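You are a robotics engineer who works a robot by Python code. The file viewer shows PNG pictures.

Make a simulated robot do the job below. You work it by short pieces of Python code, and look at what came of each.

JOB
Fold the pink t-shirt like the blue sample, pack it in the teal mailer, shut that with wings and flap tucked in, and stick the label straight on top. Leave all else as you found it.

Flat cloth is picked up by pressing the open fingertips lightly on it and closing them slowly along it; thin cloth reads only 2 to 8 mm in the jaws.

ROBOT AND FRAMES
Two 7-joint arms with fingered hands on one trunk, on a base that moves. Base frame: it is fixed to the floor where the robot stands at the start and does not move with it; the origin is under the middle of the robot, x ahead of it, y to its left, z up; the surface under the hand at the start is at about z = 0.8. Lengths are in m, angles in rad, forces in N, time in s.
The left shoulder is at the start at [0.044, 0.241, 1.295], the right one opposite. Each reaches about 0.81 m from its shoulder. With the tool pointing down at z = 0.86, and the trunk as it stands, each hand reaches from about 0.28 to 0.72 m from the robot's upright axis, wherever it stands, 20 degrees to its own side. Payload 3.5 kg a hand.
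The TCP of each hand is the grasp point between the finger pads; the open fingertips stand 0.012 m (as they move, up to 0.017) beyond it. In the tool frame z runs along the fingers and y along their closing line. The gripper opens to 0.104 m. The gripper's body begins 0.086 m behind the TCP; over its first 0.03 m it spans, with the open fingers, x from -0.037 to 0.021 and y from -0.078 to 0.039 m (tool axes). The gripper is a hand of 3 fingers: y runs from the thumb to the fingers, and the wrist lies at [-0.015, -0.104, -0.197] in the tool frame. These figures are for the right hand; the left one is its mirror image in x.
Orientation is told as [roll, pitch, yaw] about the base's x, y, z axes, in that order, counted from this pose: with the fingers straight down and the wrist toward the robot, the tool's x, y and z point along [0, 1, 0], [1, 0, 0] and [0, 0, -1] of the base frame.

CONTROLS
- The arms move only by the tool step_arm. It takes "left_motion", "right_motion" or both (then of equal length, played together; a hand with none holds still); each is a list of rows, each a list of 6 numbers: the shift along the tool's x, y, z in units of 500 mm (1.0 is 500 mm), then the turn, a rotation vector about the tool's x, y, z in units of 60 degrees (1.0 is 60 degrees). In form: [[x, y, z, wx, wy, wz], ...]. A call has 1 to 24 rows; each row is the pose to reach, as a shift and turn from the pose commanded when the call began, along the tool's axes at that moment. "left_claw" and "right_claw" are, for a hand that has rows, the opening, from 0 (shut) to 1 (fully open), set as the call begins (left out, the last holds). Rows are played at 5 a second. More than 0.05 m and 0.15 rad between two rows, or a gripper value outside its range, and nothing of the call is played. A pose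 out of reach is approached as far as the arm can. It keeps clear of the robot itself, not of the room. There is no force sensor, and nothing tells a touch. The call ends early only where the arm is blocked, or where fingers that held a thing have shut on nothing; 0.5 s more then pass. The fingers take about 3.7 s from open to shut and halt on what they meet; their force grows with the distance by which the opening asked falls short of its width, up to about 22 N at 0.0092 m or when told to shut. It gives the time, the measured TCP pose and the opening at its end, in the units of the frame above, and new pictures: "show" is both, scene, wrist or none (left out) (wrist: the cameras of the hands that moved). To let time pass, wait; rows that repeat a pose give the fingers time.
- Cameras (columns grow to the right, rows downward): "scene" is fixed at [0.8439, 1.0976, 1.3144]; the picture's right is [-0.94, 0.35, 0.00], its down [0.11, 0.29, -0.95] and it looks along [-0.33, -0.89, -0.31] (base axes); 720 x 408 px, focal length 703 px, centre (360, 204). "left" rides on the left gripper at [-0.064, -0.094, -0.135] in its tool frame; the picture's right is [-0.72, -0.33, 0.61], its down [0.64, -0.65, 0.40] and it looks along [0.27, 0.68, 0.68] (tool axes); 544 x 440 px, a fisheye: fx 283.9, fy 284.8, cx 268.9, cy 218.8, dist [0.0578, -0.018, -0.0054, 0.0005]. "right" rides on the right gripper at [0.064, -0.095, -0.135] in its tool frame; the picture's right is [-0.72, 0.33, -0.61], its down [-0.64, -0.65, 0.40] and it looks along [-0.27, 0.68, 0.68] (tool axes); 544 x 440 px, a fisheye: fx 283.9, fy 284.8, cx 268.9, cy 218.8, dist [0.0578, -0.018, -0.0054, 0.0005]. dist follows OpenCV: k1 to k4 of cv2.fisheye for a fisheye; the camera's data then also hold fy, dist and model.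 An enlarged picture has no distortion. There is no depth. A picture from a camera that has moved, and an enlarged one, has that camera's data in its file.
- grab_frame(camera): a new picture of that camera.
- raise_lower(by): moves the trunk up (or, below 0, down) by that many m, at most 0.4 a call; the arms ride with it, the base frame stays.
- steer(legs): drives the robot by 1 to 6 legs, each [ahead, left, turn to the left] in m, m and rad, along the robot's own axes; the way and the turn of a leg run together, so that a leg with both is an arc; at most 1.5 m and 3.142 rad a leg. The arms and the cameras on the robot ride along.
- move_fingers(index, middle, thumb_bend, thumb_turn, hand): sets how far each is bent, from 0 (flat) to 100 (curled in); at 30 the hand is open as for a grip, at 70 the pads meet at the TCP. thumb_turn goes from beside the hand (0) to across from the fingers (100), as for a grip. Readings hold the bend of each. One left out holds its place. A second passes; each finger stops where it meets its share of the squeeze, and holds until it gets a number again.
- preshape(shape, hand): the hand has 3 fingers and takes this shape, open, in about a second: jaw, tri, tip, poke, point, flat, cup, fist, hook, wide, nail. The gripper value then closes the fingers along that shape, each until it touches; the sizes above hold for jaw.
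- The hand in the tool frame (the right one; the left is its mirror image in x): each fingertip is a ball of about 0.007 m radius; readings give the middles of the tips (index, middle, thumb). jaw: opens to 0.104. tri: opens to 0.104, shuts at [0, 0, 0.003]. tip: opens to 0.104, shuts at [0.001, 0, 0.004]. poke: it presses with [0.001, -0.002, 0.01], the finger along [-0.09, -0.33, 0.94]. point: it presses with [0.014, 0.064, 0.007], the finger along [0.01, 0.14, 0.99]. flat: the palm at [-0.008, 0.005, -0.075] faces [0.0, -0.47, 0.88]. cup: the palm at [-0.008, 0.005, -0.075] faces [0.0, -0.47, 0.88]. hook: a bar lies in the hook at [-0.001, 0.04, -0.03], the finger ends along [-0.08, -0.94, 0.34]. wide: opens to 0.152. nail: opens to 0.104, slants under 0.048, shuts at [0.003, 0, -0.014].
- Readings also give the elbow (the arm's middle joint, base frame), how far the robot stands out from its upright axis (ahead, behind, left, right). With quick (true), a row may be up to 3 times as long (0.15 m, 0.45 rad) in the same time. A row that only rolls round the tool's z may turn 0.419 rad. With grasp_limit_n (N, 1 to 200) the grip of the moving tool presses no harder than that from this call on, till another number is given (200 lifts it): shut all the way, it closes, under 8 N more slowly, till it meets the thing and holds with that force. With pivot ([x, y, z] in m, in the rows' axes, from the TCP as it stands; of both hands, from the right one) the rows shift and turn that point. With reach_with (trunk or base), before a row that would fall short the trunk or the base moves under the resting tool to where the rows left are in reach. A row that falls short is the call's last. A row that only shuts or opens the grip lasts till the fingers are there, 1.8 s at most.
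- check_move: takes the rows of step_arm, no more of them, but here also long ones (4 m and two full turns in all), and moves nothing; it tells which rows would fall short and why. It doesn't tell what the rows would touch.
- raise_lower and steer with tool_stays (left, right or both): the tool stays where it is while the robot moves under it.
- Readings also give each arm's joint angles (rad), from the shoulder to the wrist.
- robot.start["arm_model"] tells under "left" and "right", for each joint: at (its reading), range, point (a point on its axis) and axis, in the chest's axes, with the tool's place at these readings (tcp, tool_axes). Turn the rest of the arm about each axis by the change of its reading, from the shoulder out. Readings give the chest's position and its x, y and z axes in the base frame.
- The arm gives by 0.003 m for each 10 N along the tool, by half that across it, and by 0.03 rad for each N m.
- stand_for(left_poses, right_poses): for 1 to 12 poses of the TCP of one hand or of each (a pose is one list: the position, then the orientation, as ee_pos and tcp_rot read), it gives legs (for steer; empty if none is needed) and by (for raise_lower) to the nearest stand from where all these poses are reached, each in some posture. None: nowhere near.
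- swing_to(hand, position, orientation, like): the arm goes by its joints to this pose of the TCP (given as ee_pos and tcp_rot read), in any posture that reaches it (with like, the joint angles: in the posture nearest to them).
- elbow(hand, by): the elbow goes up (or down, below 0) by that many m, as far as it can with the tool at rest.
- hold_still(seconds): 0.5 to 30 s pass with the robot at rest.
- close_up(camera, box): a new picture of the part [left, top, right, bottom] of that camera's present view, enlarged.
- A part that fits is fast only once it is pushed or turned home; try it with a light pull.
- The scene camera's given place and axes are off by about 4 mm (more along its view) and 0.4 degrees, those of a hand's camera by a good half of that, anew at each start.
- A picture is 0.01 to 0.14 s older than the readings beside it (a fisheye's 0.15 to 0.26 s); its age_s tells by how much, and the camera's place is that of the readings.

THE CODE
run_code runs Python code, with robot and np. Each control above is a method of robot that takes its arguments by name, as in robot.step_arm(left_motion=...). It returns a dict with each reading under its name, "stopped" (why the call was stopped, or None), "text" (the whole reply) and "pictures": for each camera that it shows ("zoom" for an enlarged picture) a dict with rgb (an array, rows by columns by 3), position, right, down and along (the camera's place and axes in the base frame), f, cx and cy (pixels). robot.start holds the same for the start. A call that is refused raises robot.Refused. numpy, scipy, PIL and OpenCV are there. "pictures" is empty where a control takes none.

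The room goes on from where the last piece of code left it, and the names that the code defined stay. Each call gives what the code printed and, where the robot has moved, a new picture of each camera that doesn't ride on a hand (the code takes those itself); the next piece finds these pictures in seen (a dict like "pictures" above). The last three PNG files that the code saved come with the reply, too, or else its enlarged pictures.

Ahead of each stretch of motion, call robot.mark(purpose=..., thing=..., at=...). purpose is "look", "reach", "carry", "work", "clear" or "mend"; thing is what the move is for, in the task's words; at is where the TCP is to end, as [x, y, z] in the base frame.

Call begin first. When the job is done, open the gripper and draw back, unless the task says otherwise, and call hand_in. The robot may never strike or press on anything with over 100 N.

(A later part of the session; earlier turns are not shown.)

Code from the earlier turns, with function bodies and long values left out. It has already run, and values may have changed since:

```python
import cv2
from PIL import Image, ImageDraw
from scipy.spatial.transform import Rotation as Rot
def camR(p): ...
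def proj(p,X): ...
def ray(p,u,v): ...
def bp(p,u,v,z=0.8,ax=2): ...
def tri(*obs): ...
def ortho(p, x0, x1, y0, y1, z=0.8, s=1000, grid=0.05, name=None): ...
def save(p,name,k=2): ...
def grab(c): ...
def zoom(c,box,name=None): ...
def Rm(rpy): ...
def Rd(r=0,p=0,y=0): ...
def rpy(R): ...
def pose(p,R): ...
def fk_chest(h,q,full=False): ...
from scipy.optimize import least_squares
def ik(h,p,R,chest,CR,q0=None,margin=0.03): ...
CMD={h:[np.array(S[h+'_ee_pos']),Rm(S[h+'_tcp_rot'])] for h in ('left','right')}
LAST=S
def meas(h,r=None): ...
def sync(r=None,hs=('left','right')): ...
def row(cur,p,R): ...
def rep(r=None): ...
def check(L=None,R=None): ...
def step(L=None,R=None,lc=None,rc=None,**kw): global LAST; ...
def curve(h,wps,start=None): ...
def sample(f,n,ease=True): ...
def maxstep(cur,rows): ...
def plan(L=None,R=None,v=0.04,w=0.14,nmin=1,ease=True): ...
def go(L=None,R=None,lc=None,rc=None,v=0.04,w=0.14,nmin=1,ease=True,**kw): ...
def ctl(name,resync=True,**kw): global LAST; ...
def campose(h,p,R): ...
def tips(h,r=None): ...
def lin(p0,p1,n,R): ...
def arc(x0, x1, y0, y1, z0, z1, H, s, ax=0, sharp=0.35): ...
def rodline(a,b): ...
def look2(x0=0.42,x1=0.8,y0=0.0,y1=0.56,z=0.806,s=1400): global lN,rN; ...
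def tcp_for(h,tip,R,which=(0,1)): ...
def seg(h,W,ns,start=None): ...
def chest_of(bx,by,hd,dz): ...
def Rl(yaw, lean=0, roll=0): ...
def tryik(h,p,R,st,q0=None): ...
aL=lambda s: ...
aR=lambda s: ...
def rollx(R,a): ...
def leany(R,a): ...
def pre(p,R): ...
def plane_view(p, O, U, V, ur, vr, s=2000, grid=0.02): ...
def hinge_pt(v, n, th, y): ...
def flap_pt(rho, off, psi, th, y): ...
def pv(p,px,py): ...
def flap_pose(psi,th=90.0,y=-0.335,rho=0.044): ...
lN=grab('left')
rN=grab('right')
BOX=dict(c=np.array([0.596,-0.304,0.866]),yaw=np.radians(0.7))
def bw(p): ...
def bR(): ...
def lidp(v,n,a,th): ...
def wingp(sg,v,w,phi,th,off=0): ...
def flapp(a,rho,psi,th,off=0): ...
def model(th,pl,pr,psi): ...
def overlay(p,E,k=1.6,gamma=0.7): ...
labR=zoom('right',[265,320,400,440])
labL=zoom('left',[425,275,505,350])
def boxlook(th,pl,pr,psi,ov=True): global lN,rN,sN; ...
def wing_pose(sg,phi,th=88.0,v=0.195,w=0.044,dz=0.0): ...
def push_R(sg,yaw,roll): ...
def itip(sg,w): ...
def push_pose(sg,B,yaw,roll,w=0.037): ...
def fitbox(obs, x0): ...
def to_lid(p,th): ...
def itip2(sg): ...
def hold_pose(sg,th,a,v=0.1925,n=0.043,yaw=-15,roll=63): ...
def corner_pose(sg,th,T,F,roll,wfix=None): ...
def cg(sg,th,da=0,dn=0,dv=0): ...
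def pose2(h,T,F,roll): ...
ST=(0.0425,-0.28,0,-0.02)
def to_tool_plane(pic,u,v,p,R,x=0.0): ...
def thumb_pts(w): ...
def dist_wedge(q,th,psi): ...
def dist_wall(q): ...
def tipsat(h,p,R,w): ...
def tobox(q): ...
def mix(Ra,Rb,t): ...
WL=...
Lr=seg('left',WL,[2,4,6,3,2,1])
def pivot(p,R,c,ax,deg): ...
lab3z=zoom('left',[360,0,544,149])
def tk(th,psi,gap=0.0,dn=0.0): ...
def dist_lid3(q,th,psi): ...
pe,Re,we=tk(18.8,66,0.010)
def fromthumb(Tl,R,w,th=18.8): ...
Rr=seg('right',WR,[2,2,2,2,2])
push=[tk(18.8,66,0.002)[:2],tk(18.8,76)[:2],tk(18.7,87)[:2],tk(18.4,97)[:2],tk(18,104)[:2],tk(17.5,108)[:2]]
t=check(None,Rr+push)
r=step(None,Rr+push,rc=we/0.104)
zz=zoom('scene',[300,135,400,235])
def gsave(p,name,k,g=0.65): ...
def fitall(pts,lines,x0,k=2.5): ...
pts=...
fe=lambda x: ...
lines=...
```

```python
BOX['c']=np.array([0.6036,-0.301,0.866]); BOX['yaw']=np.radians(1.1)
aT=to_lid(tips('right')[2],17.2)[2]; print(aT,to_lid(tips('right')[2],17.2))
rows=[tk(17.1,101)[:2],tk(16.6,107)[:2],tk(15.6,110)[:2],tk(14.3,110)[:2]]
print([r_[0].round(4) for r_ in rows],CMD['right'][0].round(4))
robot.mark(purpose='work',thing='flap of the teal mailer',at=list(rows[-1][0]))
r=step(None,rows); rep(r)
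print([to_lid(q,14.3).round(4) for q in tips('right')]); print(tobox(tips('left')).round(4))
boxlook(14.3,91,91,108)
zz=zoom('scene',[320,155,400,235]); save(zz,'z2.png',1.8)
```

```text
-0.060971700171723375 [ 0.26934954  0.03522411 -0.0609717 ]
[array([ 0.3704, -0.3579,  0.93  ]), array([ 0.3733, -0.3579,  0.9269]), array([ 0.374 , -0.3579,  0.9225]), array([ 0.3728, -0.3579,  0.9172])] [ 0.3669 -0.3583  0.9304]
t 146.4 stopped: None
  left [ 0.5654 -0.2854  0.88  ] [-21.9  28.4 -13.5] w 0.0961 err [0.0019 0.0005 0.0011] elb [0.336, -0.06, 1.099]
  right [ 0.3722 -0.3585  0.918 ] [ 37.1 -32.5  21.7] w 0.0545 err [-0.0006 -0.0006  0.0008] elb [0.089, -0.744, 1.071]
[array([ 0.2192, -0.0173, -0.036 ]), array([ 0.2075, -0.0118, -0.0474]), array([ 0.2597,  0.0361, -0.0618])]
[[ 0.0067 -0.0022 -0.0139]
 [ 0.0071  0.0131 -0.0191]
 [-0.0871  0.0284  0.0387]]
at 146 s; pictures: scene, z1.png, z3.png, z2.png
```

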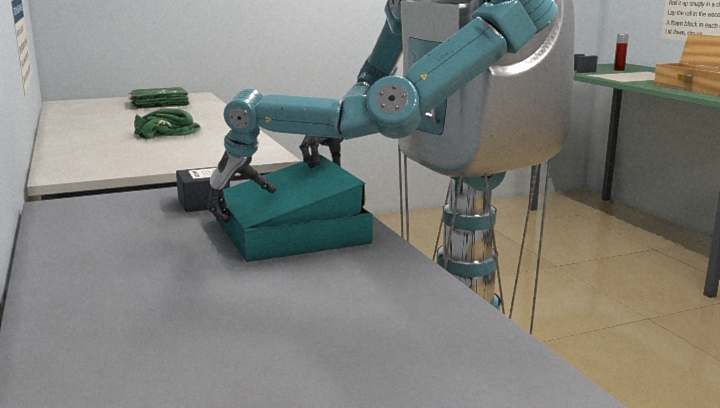

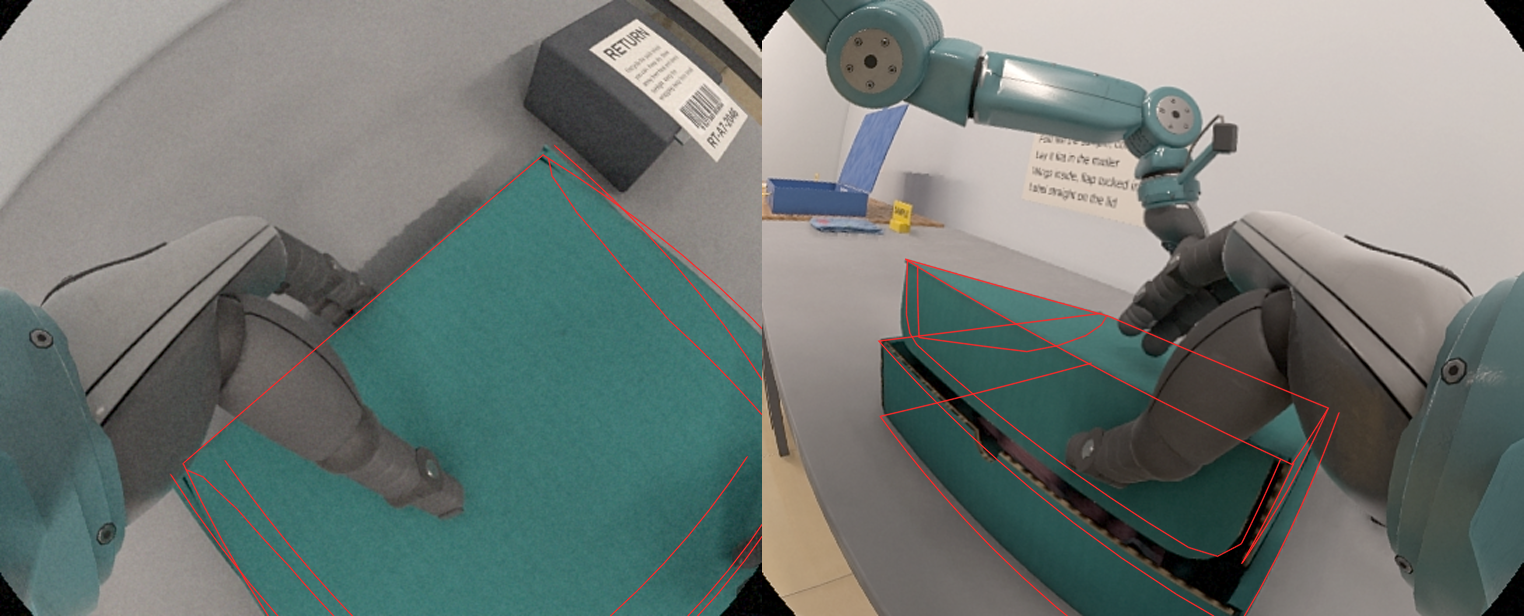

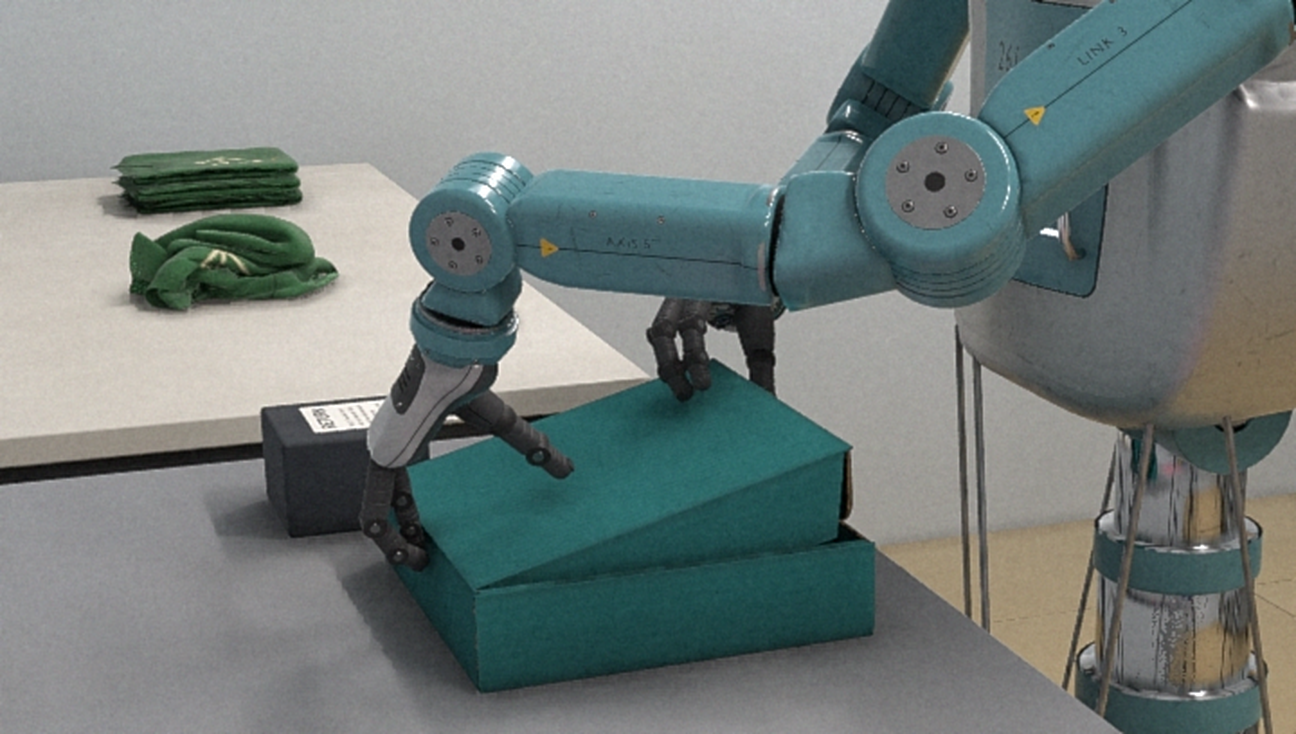

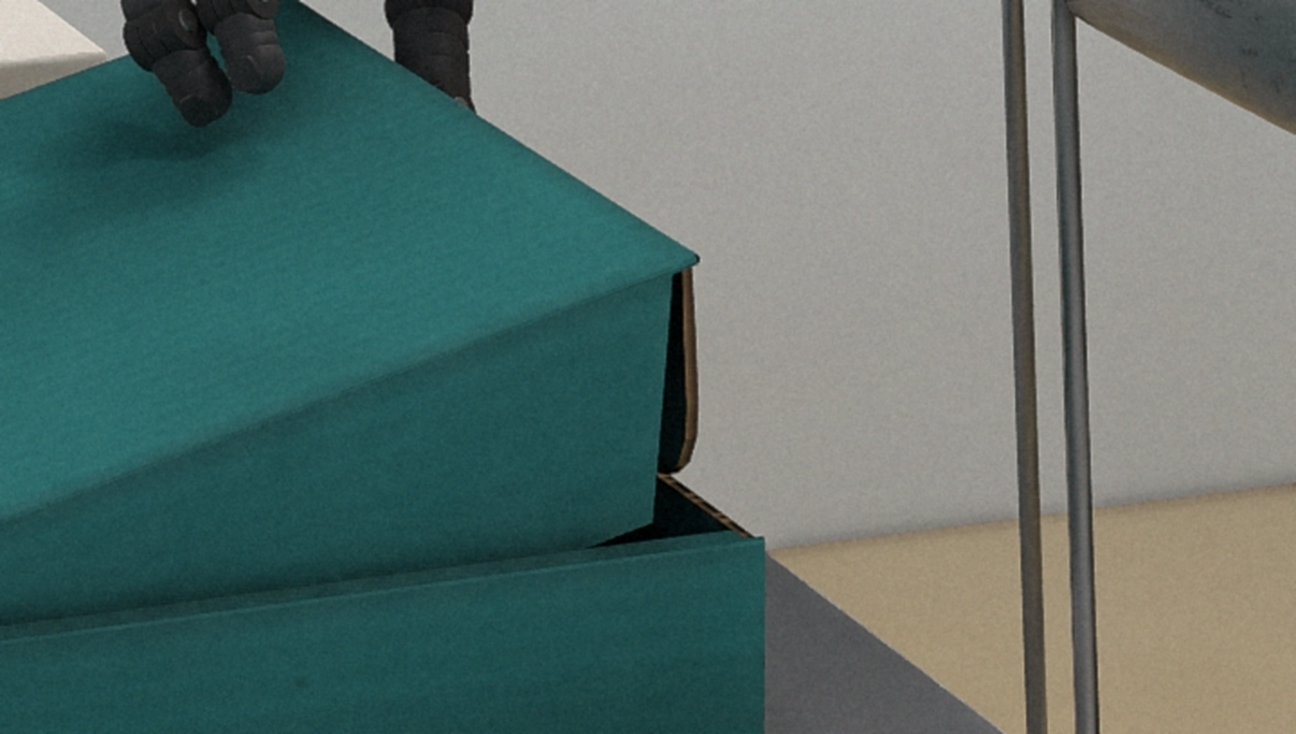

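```python
ea=bR()@np.array([0,1.,0])
def lower_pose(th,al,dn=0.0):
    p,R,w=tk(th,110); c=tipsat('right',p,R,w)[1]
    p,R=pivot(p,R,c,ea,al)
    return p+lidp(0,dn,0,th)-lidp(0,0,0,th),R
seq=[(12.8,0,0),(11.3,0,0),(10.2,0,0.0005),(9.2,6,0.0015),(7.5,13,0.002),(5.5,20,0.002),(3.3,26,0.002),(1.3,30,0.002),(0,32,0.002)]
rows=[lower_pose(*s_) for s_ in seq]
for s_,(p,R) in zip(seq,rows):
    print(s_,p.round(3),[to_lid(q,s_[0]).round(4) for q in tipsat('right',p,R,we)],'wall',round(min(dist_wall(p+R@np.array(q))-r_ for q,r_ in thumb_pts(we)),4))
t=check(None,rows)
```

```text
(12.8, 0, 0) [ 0.372 -0.358  0.911] [array([ 0.2186, -0.0166, -0.0356]), array([ 0.2071, -0.0109, -0.0461]), array([ 0.2583,  0.0347, -0.0608])] wall 0.0159
(11.3, 0, 0) [ 0.37  -0.358  0.905] [array([ 0.2186, -0.0166, -0.0356]), array([ 0.2071, -0.0109, -0.0461]), array([ 0.2583,  0.0347, -0.0608])] wall 0.009
(10.2, 0, 0.0005) [ 0.37  -0.358  0.9  ] [array([ 0.2186, -0.0161, -0.0356]), array([ 0.2071, -0.0104, -0.0461]), array([ 0.2583,  0.0352, -0.0608])] wall 0.0036
(9.2, 6, 0.0015) [ 0.368 -0.358  0.898] [array([ 0.218 , -0.0162, -0.0356]), array([ 0.2071, -0.0094, -0.0461]), array([ 0.2628,  0.0306, -0.0608])] wall 0.0043
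(7.5, 13, 0.002) [ 0.366 -0.358  0.895] [array([ 0.2171, -0.017 , -0.0356]), array([ 0.2071, -0.0089, -0.0461]), array([ 0.2673,  0.0241, -0.0608])] wall 0.0044
(5.5, 20, 0.002) [ 0.364 -0.358  0.891] [array([ 0.216 , -0.0182, -0.0356]), array([ 0.2071, -0.0089, -0.0461]), array([ 0.2708,  0.0165, -0.0608])] wall 0.0046
(3.3, 26, 0.002) [ 0.363 -0.358  0.885] [array([ 0.215 , -0.0191, -0.0356]), array([ 0.2071, -0.0089, -0.0461]), array([ 0.2731,  0.0097, -0.0608])] wall 0.0038
(1.3, 30, 0.002) [ 0.362 -0.358  0.879] [array([ 0.2142, -0.0196, -0.0356]), array([ 0.2071, -0.0089, -0.0461]), array([ 0.2743,  0.005 , -0.0608])] wall 0.0032
(0, 32, 0.002) [ 0.362 -0.358  0.875] [array([ 0.2139, -0.0198, -0.0356]), array([ 0.2071, -0.0089, -0.0461]), array([ 0.2747,  0.0027, -0.0608])] wall 0.0035
every row is in reach
right fingertips at the last pose, as now bent (base frame): [[0.391, -0.341, 0.886], [0.398, -0.351, 0.875], [0.33, -0.367, 0.864]]
at 146 s; pictures: scene
```

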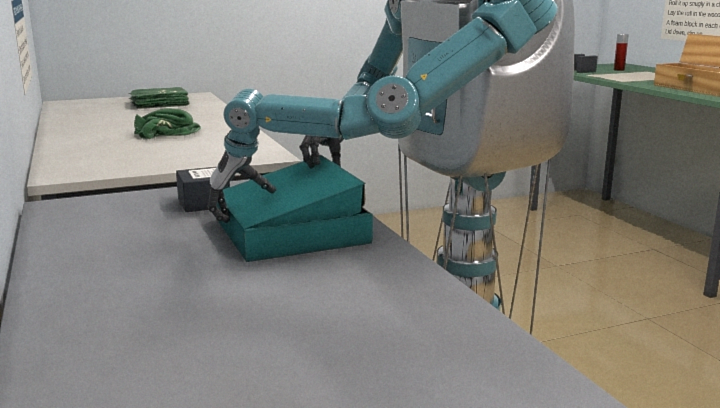

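```python
seq=[(12.8,0,0,0),(11.3,0,0,0),(10.2,0,0.0005,0),(9.2,7,0.0015,0.0005),(7.5,15,0.002,0.002),(5.5,23,0.002,0.003),(3.3,30,0.002,0.003),(1.3,35,0.002,0.003),(0,37,0.002,0.003)]
rows=[]
for th,al,dn,dv in seq:
    p,R=lower_pose(th,al,dn); rows.append((p+lidp(dv,0,0,th)-lidp(0,0,0,th),R))
t=check(None,rows); assert 'fall short' not in t
robot.mark(purpose='work',thing='flap and lid of the teal mailer',at=list(rows[-1][0]))
r=step(None,rows); rep(r)
print(tobox(tips('right')).round(4)); print(tobox(tips('left')).round(4))
boxlook(0,91,91,90)
zz=zoom('scene',[300,165,400,255]); save(zz,'z2.png',1.8)
```

```text
every row is in reach
right fingertips at the last pose, as now bent (base frame): [[0.389, -0.341, 0.887], [0.395, -0.351, 0.875], [0.326, -0.367, 0.87]]
t 148.7 stopped: None
  left [ 0.5637 -0.2861  0.8795] [-22.1  28.7 -13.8] w 0.0952 err [ 0.0002 -0.0002  0.0006] elb [0.336, -0.06, 1.098]
  right [ 0.3605 -0.3585  0.8799] [ 44.7 -11.5  18.6] w 0.0528 err [ 0.0012 -0.0004  0.0016] elb [0.179, -0.763, 1.118]
[[-0.2145 -0.0358  0.0222]
 [-0.2083 -0.0473  0.0109]
 [-0.2761 -0.0607  0.0052]]
[[ 0.0022 -0.0032 -0.0139]
 [ 0.0052  0.0131 -0.019 ]
 [-0.0886  0.0279  0.0384]]
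at 149 s; pictures: scene, z1.png, z3.png, z2.png
```

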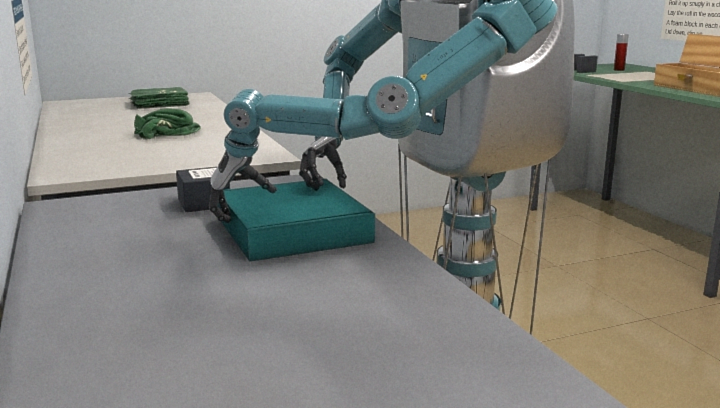

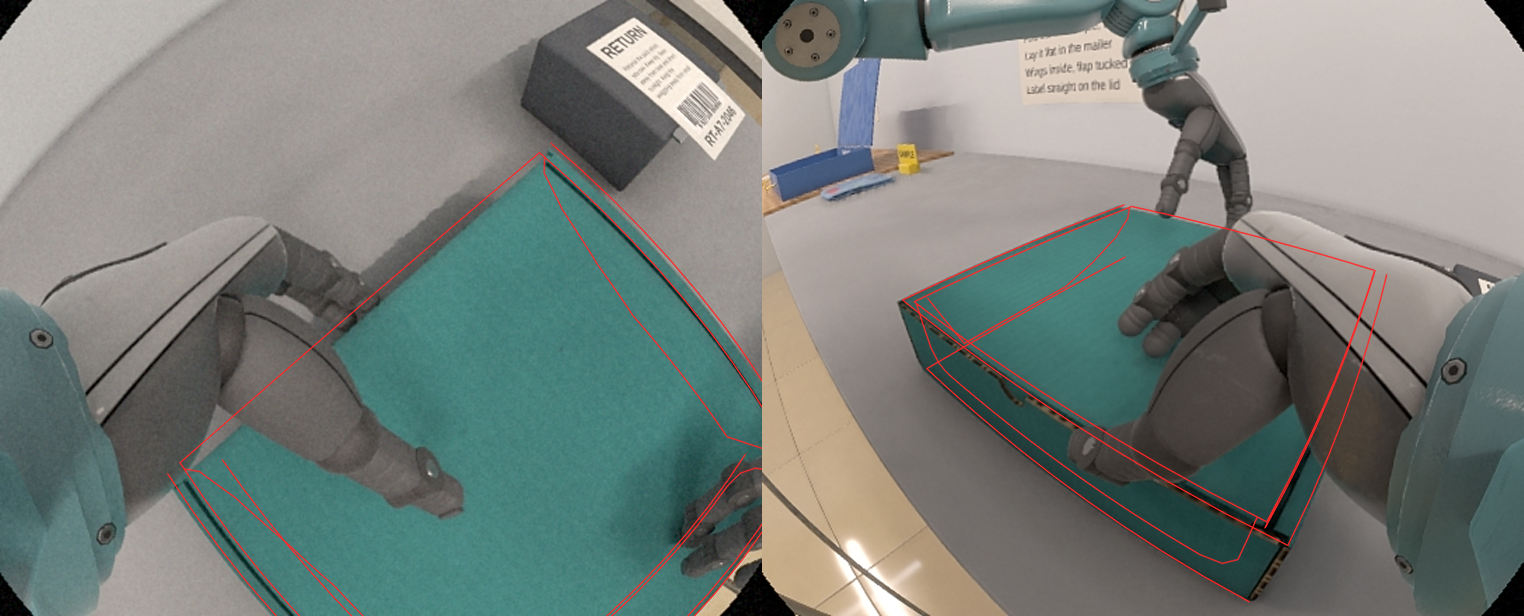

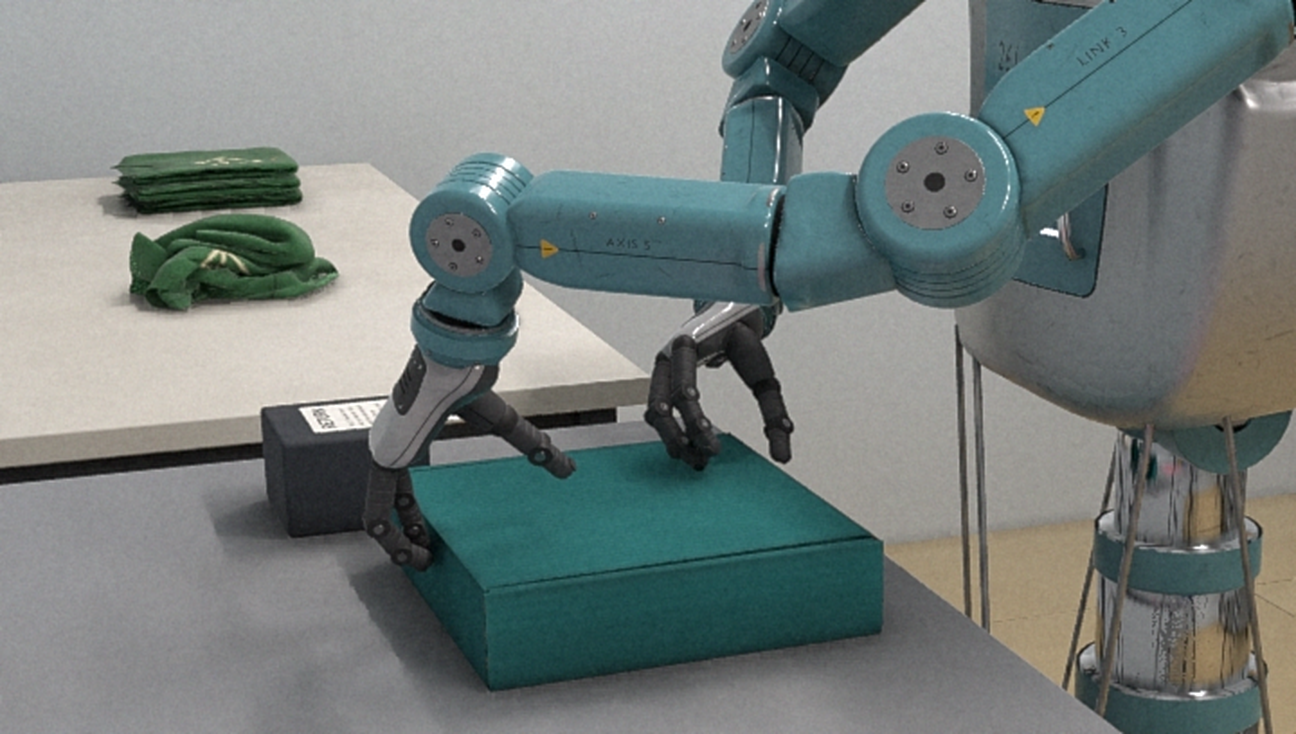

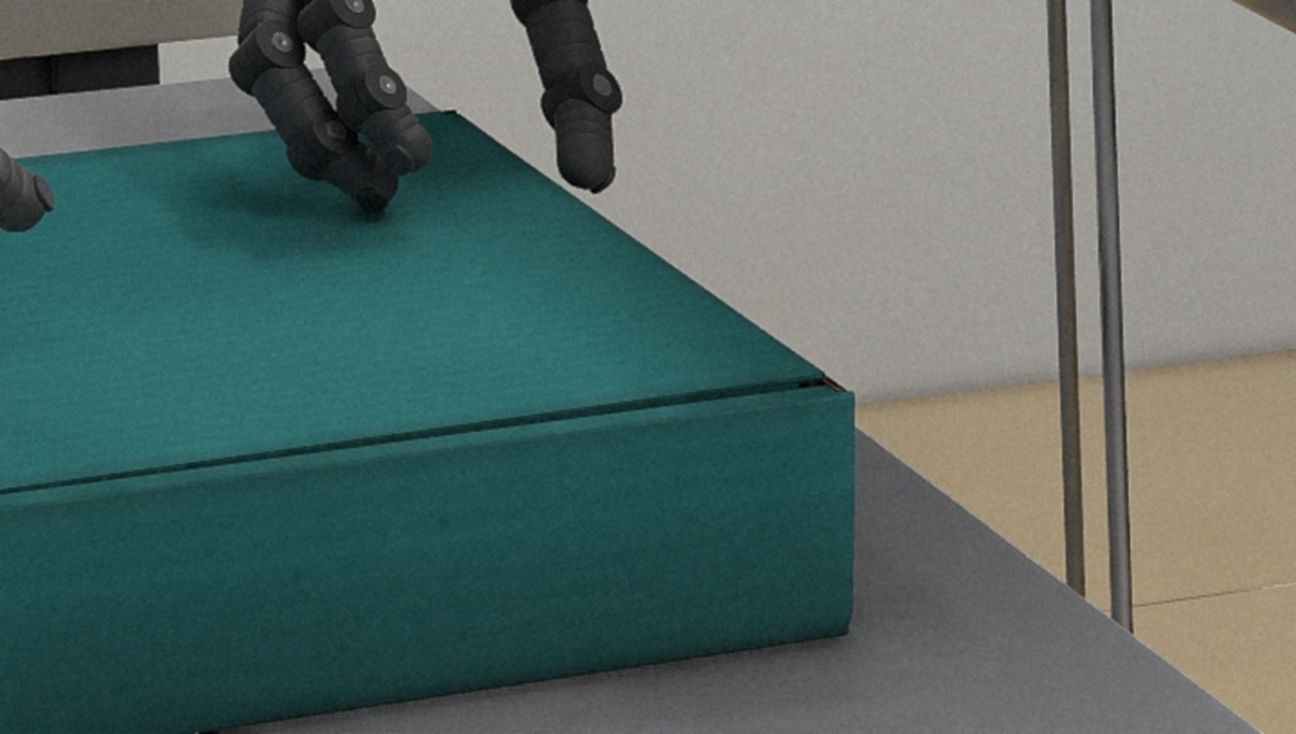

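```python
lab4=zoom('left',[385,0,544,135]); save(lab4,'z1.png',2.2)
save(labL,'z2.png',1.4); save(labR,'z3.png',1.4)
for n_,p_ in (('lab4',lab4),('labL',labL),('labR',labR),('lab3z',lab3z)): print(n_,np.round(p_['position'],3),p_['rgb'].shape,p_['f'])
print('nearL',tri((lab3z,513/2,951/2),(labL,396/1.4,484/1.4),(labR,104/1.4,651/1.4)))
print('nearR',tri((lab3z,664/2,816/2),(labL,518/1.4,427/1.4)))
print('farL',tri((lab3z,237/2,763/2),(labR,209/1.4,142/1.4)))
print('farR',tri((lab3z,378/2,649/2),(labR,490/1.4,203/1.4)))
```

```text
lab4 [ 0.55  -0.291  1.057] (544, 544, 3) 297.6
labL [ 4.980e-01 -1.000e-03  1.217e+00] (544, 544, 3) 1006.3
labR [ 0.504 -0.611  1.217] (544, 544, 3) 820.5
lab3z [ 0.55  -0.29   1.057] (544, 544, 3) 288.2
nearL (array([ 0.5275, -0.5284,  0.8737]), [0.0008, 0.0009, 0.0008])
nearR (array([ 0.529 , -0.5942,  0.8789]), [0.0009, 0.0009])
farL (array([ 0.6411, -0.5261,  0.8749]), [0.0003, 0.0003])
farR (array([ 0.6426, -0.6027,  0.8736]), [0.0011, 0.0011])
at 149 s; pictures: z1.png, z2.png, z3.png
```

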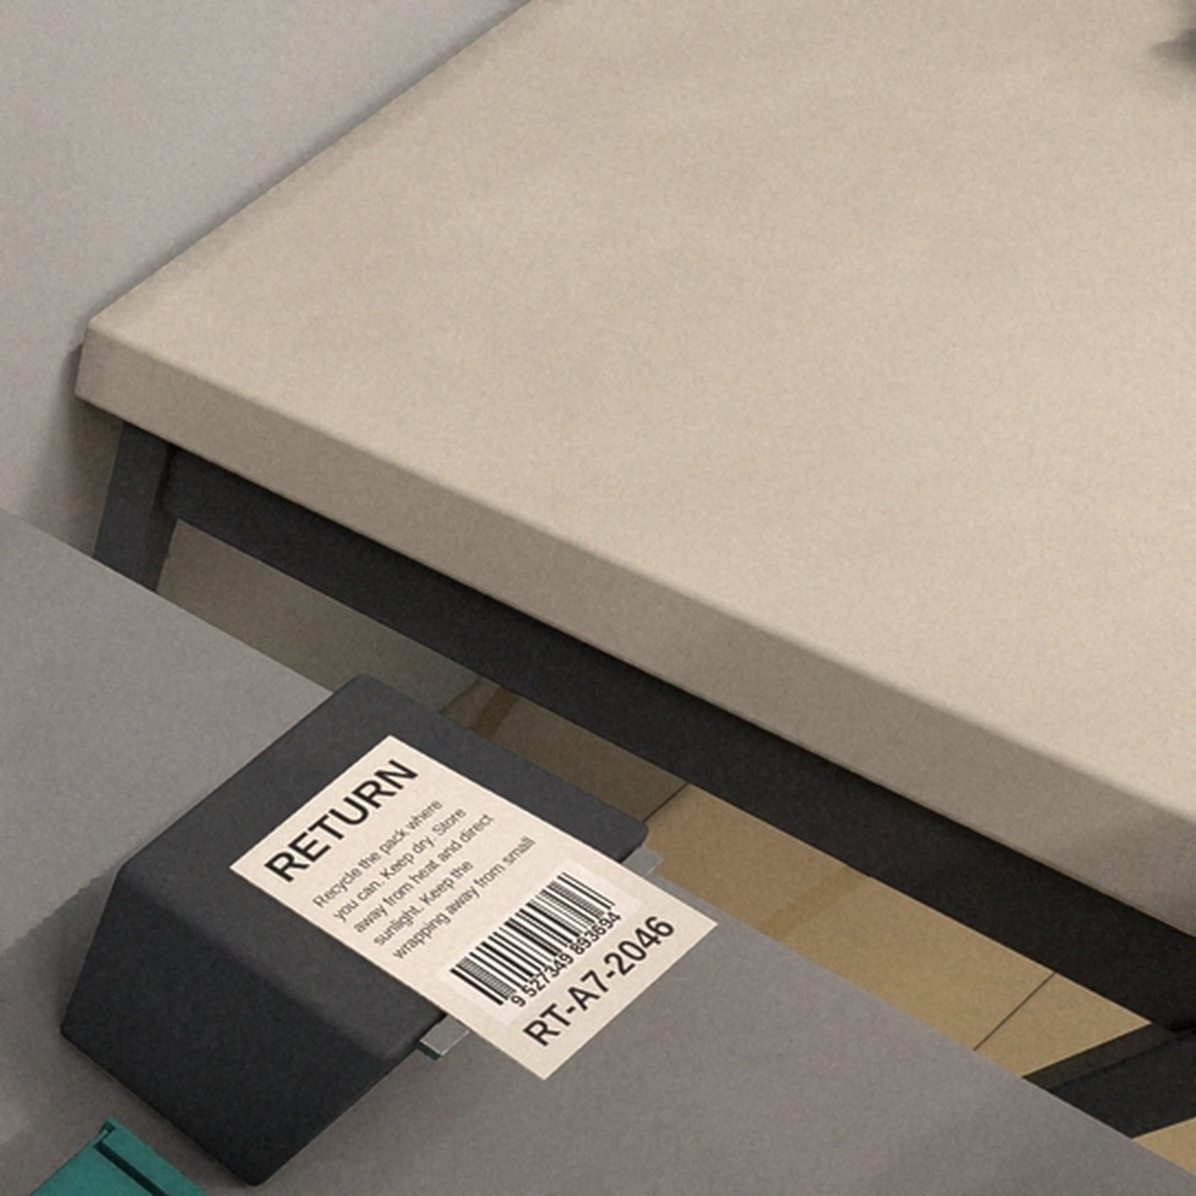

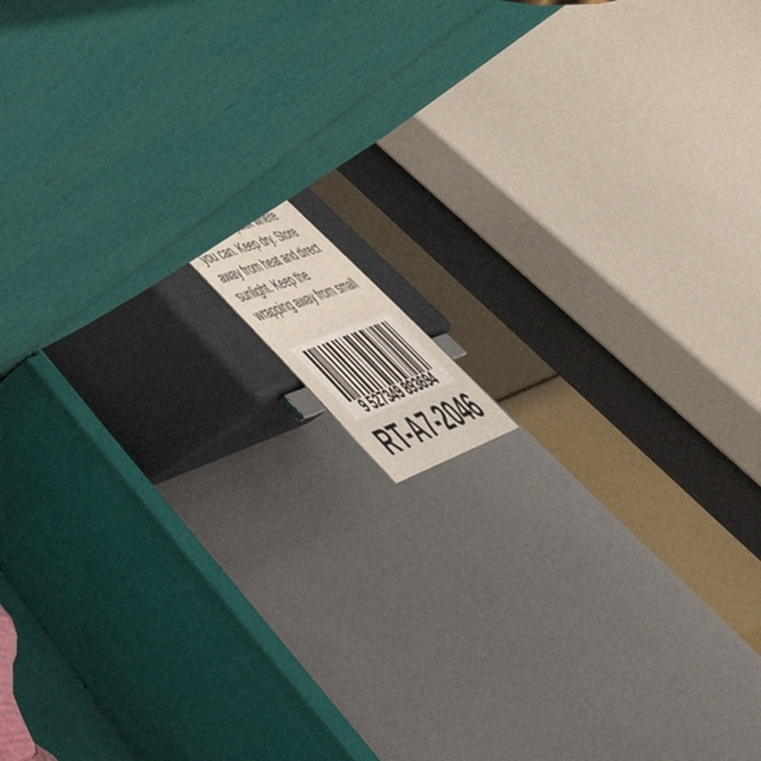

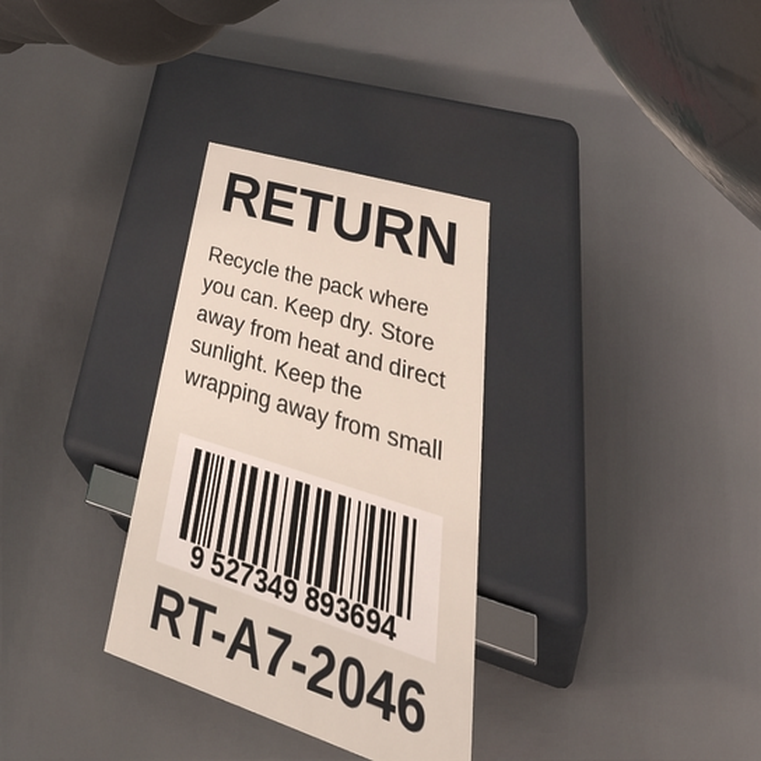

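```python
print('lipL',tri((labR,86/1.4,503/1.4),(lab4,441/2.2,1055/2.2),(labL,306/1.4,419/1.4)),'lipR',tri((labR,536/1.4,661/1.4),(lab4,665/2.2,857/2.2),(labL,466/1.4,353/1.4)))
for n_,(u,v) in dict(farL=(230,867),farR=(390,736),nearR=(718,924),nearL=(545,1080)).items(): print(n_,bp(lab4,u/2.2,v/2.2,0.874).round(4))
for n_,(u,v) in dict(farL=(209,142),farR=(490,203),nearL=(104,651),rightedge=(471,758)).items(): print(n_,bp(labR,u/1.4,v/1.4,0.874).round(4))
print([ (k_,LAST[k_]) for k_ in LAST if 'out' in k_ or 'base' in k_ or 'chest' in k_])
def Ryl(yaw,lean): return Rot.from_euler('z',np.radians(yaw)).as_matrix()@Rl(0,lean,0)
Rg=Ryl(1.15,-58); pg=np.array([0.5415,-0.5665,0.875])
tryik('right',pg,Rg,ST)
for st in [(-0.03,-0.12,np.radians(-20),-0.02),(-0.06,-0.26,0,-0.02),(-0.04,-0.18,np.radians(-12),-0.02)]:
    print(st)
    for p in ([0.425,-0.303,0.893],[0.33,-0.303,0.86]):
        q=tryik('right',np.array(p),Rg,st,q0=[0,0.4,-0.3,1.6,2.2,-0.9,-2.0])
    for yw in (-90,-65,-45): tryik('left',np.array([0.515,-0.303,0.879]),Rd(0,0,yw),st)
```

```text
lipL (array([ 0.5514, -0.5164,  0.874 ]), [0.0007, 0.0005, 0.0006]) lipR (array([ 0.5535, -0.6168,  0.8732]), [0.0003, 0.0006, 0.0003])
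farL [ 0.6411 -0.5281  0.874 ]
farR [ 0.6417 -0.6031  0.874 ]
nearR [ 0.5285 -0.6033  0.874 ]
nearL [ 0.5275 -0.5282  0.874 ]
farL [ 0.6418 -0.5258  0.874 ]
farR [ 0.6436 -0.6027  0.874 ]
nearL [ 0.5267 -0.5285  0.874 ]
rightedge [ 0.5348 -0.6054  0.874 ]
[("right joints allow a turn about the tool's z of", [0.524, -3.316]), ('stands out', [0.61, 0.24, 0.3, 0.55]), ('chest position', [0.0705, -0.2797, 1.277]), ('chest axes', [[0.997, -0.0012, -0.0776], [0.0012, 1.0, 0.0], [0.0776, 0.0, 0.997]])]
right [ 0.542 -0.566  0.875] e 0.0 0.0 q [ 0.48  0.88 -1.37  1.57  1.77  1.12 -0.74] elb [ 0.179 -0.736  1.081] wr [ 0.319 -0.586  0.891] d 0.451
(-0.03, -0.12, np.float64(-0.3490658503988659), -0.02)
right [ 0.425 -0.303  0.893] e 0.0 0.0 q [-0.11 -0.28 -0.12  1.54  2.1  -0.36 -2.41] elb [-0.062 -0.272  0.986] wr [ 0.203 -0.323  0.909] d 0.456
right [ 0.33  -0.303  0.86 ] e 0.0 0.0 q [-0.37 -0.26 -0.06  1.64  2.2  -0.56 -2.53] elb [-0.133 -0.253  1.001] wr [ 0.108 -0.323  0.876] d 0.437
left [ 0.515 -0.303  0.879] e 0.0 0.0 q [ 0.99  0.04 -0.75  0.81  1.06 -1.09 -0.86] elb [ 0.331 -0.004  1.105] wr [ 0.53  -0.199  1.076] d 0.556
left [ 0.515 -0.303  0.879] e 0.0 0.0 q [ 0.92  0.15 -0.91  1.11  0.77 -0.97 -0.11] elb [0.327 0.029 1.086] wr [ 0.484 -0.202  1.076] d 0.523
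left [ 0.515 -0.303  0.879] e 0.0 0.0 q [ 0.88  0.13 -0.94  1.22  0.45 -1.05  0.41] elb [0.318 0.027 1.076] wr [ 0.452 -0.218  1.076] d 0.509
(-0.06, -0.26, 0, -0.02)
right [ 0.425 -0.303  0.893] e 0.0086 0.111 q [-0.19 -0.37 -0.1   1.6   2.59 -0.27 -2.97] elb [-0.059 -0.388  0.998] wr [ 0.206 -0.355  0.915] d 0.445
right [ 0.33  -0.303  0.86 ] e 0.0101 0.129 q [-0.45 -0.37 -0.1   1.66  2.58 -0.49 -2.97] elb [-0.13  -0.388  1.02 ] wr [ 0.113 -0.36   0.883] d 0.435
left [ 0.515 -0.303  0.879] e 0.0103 0.052 q [ 1.21 -0.25 -0.57  0.2   1.08 -1.1  -1.43] elb [ 0.259 -0.11   1.173] wr [ 0.509 -0.194  1.08 ] d 0.583
left [ 0.515 -0.303  0.879] e 0.0001 0.0 q [ 1.03 -0.09 -0.8   0.7   0.98 -0.99 -0.7 ] elb [ 0.242 -0.067  1.116] wr [ 0.484 -0.202  1.076] d 0.564
left [ 0.515 -0.303  0.879] e 0.0 0.0 q [ 0.97 -0.01 -0.95  0.96  0.72 -0.93 -0.06] elb [ 0.233 -0.045  1.097] wr [ 0.452 -0.218  1.076] d 0.542
(-0.04, -0.18, np.float64(-0.20943951023931956), -0.02)
right [ 0.425 -0.303  0.893] e 0.0 0.0 q [-0.18 -0.37 -0.11  1.56  2.36 -0.34 -2.77] elb [-0.062 -0.306  0.997] wr [ 0.203 -0.323  0.909] d 0.452
right [ 0.33  -0.303  0.86 ] e 0.0 0.0 q [-0.44 -0.37 -0.06  1.64  2.38 -0.56 -2.81] elb [-0.132 -0.293  1.018] wr [ 0.108 -0.323  0.876] d 0.438
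left [ 0.515 -0.303  0.879] e 0.0001 0.0 q [ 1.04 -0.05 -0.71  0.66  1.09 -1.14 -1.05] elb [ 0.303 -0.04   1.119] wr [ 0.53  -0.199  1.076] d 0.567
left [ 0.515 -0.303  0.879] e 0.0 0.0 q [ 0.93  0.1  -0.9   1.04  0.86 -0.98 -0.3 ] elb [0.294 0.002 1.09 ] wr [ 0.484 -0.202  1.076] d 0.532
left [ 0.515 -0.303  0.879] e 0.0 0.0 q [ 0.89  0.11 -0.96  1.18  0.54 -1.01  0.25] elb [0.286 0.007 1.079] wr [ 0.452 -0.218  1.076] d 0.514
at 149 s; pictures: none, as the robot has not moved
```

```python
print(LAST['right_joint angles'],LAST['left_joint angles'])
Rg=Ryl(0.9,-58)
pinch=np.array([0.5395,-0.5662,0.874]); pg=pinch-Rg@np.array([-0.0012,0,0.0035])
ppre=pg+np.array([-0.035,-0.0005,0.001])
pc,Rc=CMD['right']; print('rot',np.degrees(Rot.from_matrix(Rc.T@Rg).magnitude()))
WR=[(pc+np.array([0,-0.008,0.025]),Rc),(np.array([0.40,-0.46,0.945]),mix(Rc,Rg,0.4)),(np.array([0.46,-0.555,0.915]),mix(Rc,Rg,0.88)),(ppre+np.array([-0.014,0,0.004]),Rg),(ppre,Rg)]
Rr=seg('right',WR,[2,4,4,2,2])
pl0,Rl0=CMD['left']; RLp=Rd(0,0,-70); print('rot',np.degrees(Rot.from_matrix(Rl0.T@RLp).magnitude()))
pLw=np.array([0.52,-0.27,0.975])
WL=[(pl0+np.array([0.008,0,0.008]),Rl0),(pl0+np.array([0.004,0.003,0.055]),mix(Rl0,RLp,0.15)),(pLw,RLp)]
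Lr=seg('left',WL,[1,3,10])
for (p,R),(p2,R2) in zip(Rr,Lr):
    print(p.round(3),'cam',(p+R@np.array([0.064,-0.095,-0.135])).round(3),'wr',(p+R@np.array([-0.015,-0.104,-0.197])).round(3),'| L',tobox(tipsat('left',p2,R2,0.09))[:,[0,2]].round(3).tolist())
t=check(Lr,Rr)
t=check(None,Rr+[(pg,Rg),(pg+np.array([0.01,0,0.06]),Rg)])
for st in [(-0.03,-0.12,np.radians(-20),-0.02),(-0.04,-0.18,np.radians(-12),-0.02)]:
    for p in ([0.425,-0.303,0.893],[0.33,-0.303,0.86]): q=tryik('right',np.array(p),Rg,st,q0=[0.48,0.88,-1.37,1.57,1.77,1.12,-0.74])
```

```text
[0.572, 1.025, -1.449, 2.051, 2.501, 0.18, -0.885] [0.955, -0.002, -0.761, 0.901, 0.792, -1.344, 0.522]
rot 72.86594950292492
Traceback (most recent call last):
  File "code93", line 7, in <module>
    Rr=seg('right',WR,[2,4,4,2,2])
  File "code31", line 14, in seg
    m=maxstep(start or CMD[h],rows); assert m[0]<0.05 and m[1]<0.15,m
                                            ^^^^^^^^^^^^^^^^^^^^^^^
AssertionError: (np.float64(0.03348067756332491), 0.15261008777015606)
at 149 s; pictures: none, as the robot has not moved
```

```python
WR=[(pc+np.array([0,-0.008,0.025]),mix(Rc,Rg,0.04)),(np.array([0.40,-0.46,0.945]),mix(Rc,Rg,0.45)),(np.array([0.46,-0.555,0.915]),mix(Rc,Rg,0.87)),(ppre+np.array([-0.014,0,0.004]),Rg),(ppre,Rg)]
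Rr=seg('right',WR,[2,4,4,2,2])
pl0,Rl0=CMD['left']; RLp=Rd(0,0,-70); print('rot',np.degrees(Rot.from_matrix(Rl0.T@RLp).magnitude()))
pLw=np.array([0.52,-0.27,0.975])
WL=[(pl0+np.array([0.008,0,0.008]),Rl0),(pl0+np.array([0.004,0.003,0.055]),mix(Rl0,RLp,0.15)),(pLw,RLp)]
Lr=seg('left',WL,[1,3,10])
for (p,R),(p2,R2) in zip(Rr,Lr):
    print(p.round(3),'cam',(p+R@np.array([0.064,-0.095,-0.135])).round(3),'wr',(p+R@np.array([-0.015,-0.104,-0.197])).round(3),'| L',tobox(tipsat('left',p2,R2,0.09))[:,[0,2]].round(3).tolist())
t=check(Lr,Rr)
t=check(None,Rr+[(pg,Rg),(pg+np.array([0.01,0,0.06]),Rg)])
for st in [(-0.03,-0.12,np.radians(-20),-0.02),(-0.04,-0.18,np.radians(-12),-0.02)]:
    for p in ([0.425,-0.303,0.893],[0.33,-0.303,0.86]): q=tryik('right',np.array(p),Rg,st,q0=[0.48,0.88,-1.37,1.57,1.77,1.12,-0.74])
```

```text
rot 70.41255417155303
[ 0.359 -0.361  0.891] cam [ 0.258 -0.444  1.01 ] wr [ 0.282 -0.541  0.998] | L [[0.01, -0.005], [0.011, -0.011], [-0.078, 0.044]]
[ 0.359 -0.366  0.903] cam [ 0.254 -0.447  1.021] wr [ 0.278 -0.544  1.01 ] | L [[0.009, 0.011], [0.011, 0.006], [-0.079, 0.057]]
[ 0.363 -0.38   0.916] cam [ 0.242 -0.446  1.027] wr [ 0.259 -0.545  1.024] | L [[0.007, 0.031], [0.01, 0.026], [-0.08, 0.074]]
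[ 0.374 -0.404  0.93 ] cam [ 0.238 -0.455  1.033] wr [ 0.247 -0.555  1.036] | L [[0.005, 0.046], [0.009, 0.041], [-0.082, 0.086]]
[ 0.387 -0.433  0.941] cam [ 0.24  -0.468  1.033] wr [ 0.24  -0.568  1.042] | L [[0.001, 0.055], [0.007, 0.05], [-0.083, 0.091]]
[ 0.4   -0.46   0.945] cam [ 0.243 -0.478  1.025] wr [ 0.235 -0.578  1.039] | L [[-0.003, 0.064], [0.004, 0.059], [-0.085, 0.094]]
[ 0.414 -0.487  0.942] cam [ 0.249 -0.488  1.008] wr [ 0.232 -0.586  1.026] | L [[-0.009, 0.072], [0.0, 0.068], [-0.086, 0.098]]
[ 0.429 -0.515  0.935] cam [ 0.26  -0.501  0.985] wr [ 0.233 -0.595  1.007] | L [[-0.015, 0.08], [-0.005, 0.076], [-0.088, 0.101]]
[ 0.445 -0.54   0.926] cam [ 0.273 -0.51   0.958] wr [ 0.238 -0.601  0.982] | L [[-0.022, 0.086], [-0.011, 0.083], [-0.089, 0.103]]
[ 0.46  -0.555  0.915] cam [ 0.289 -0.51   0.929] wr [ 0.244 -0.597  0.954] | L [[-0.031, 0.092], [-0.018, 0.089], [-0.091, 0.105]]
[ 0.475 -0.562  0.896] cam [ 0.306 -0.509  0.899] wr [ 0.256 -0.592  0.924] | L [[-0.04, 0.097], [-0.026, 0.095], [-0.093, 0.106]]
[ 0.488 -0.566  0.881] cam [ 0.322 -0.504  0.872] wr [ 0.266 -0.584  0.897] | L [[-0.05, 0.101], [-0.035, 0.099], [-0.095, 0.107]]
[ 0.496 -0.566  0.878] cam [ 0.33  -0.504  0.869] wr [ 0.274 -0.584  0.894] | L [[-0.06, 0.104], [-0.045, 0.103], [-0.098, 0.107]]
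[ 0.502 -0.566  0.877] cam [ 0.336 -0.504  0.868] wr [ 0.28  -0.584  0.893] | L [[-0.072, 0.105], [-0.056, 0.105], [-0.1, 0.106]]
every row is in reach
left fingertips at the last pose, as now bent (base frame): [[0.533, -0.321, 0.97], [0.549, -0.317, 0.971], [0.501, -0.217, 0.972]]
right fingertips at the last pose, as now bent (base frame): [[0.523, -0.559, 0.905], [0.523, -0.576, 0.905], [0.486, -0.566, 0.848]]
every row is in reach
right fingertips at the last pose, as now bent (base frame): [[0.568, -0.559, 0.964], [0.568, -0.576, 0.964], [0.53, -0.565, 0.907]]
right [ 0.425 -0.303  0.893] e 0.0 0.0 q [ 0.59  0.44 -1.47  1.54  1.78  0.97 -1.07] elb [ 0.031 -0.508  1.028] wr [ 0.203 -0.322  0.909] d 0.456
right [ 0.33  -0.303  0.86 ] e 0.0 0.0 q [ 0.41  0.56 -1.53  1.64  1.61  1.1  -1.02] elb [-0.029 -0.52   1.019] wr [ 0.108 -0.322  0.876] d 0.437
right [ 0.425 -0.303  0.893] e 0.0 0.0 q [ 0.53  0.4  -1.44  1.56  1.82  1.1  -1.18] elb [ 0.064 -0.54   1.016] wr [ 0.203 -0.322  0.909] d 0.452
right [ 0.33  -0.303  0.86 ] e 0.0 0.0 q [ 0.34  0.47 -1.51  1.64  1.64  1.24 -1.14] elb [ 0.006 -0.549  1.003] wr [ 0.108 -0.322  0.876] d 0.439
at 149 s; pictures: scene
```

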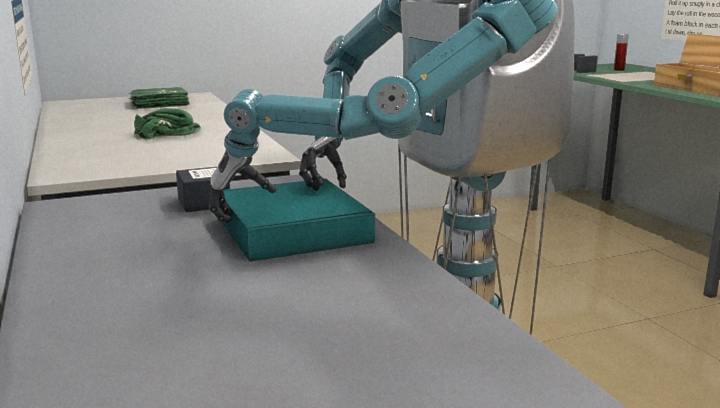

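```python
robot.mark(purpose='reach',thing='label',at=list(ppre))
r=step(Lr,Rr,rc=0.31); rep(r)
print(tips('right'))
lN=grab('left'); rN=grab('right')
LAB=[[0.5275,-0.5283,0.874],[0.6413,-0.527,0.874],[0.6425,-0.603,0.874],[0.5287,-0.6043,0.874],[0.5275,-0.5283,0.874]]
Image.fromarray(np.hstack([overlay(lN,[LAB],1.4),overlay(rN,[LAB],1.4)])).save('z1.png')
zz=zoom('scene',[165,140,385,265]); save(zz,'z2.png',1.8)
```

```text
t 152.1 stopped: None
  left [ 0.5199 -0.2695  0.9757] [  0.   0. -70.] w 0.0963 err [-0.0001  0.0005  0.0007] elb [0.317, 0.028, 1.085]
  right [ 0.5017 -0.5657  0.8778] [  0.2 -58.1   0.5] w 0.0334 err [ 0.0002 -0.0002  0.0009] elb [0.159, -0.747, 1.086]
[[ 0.5167 -0.5591  0.895 ]
 [ 0.5182 -0.5757  0.8954]
 [ 0.4913 -0.5665  0.8559]]
at 152 s; pictures: scene, z1.png, z2.png
```

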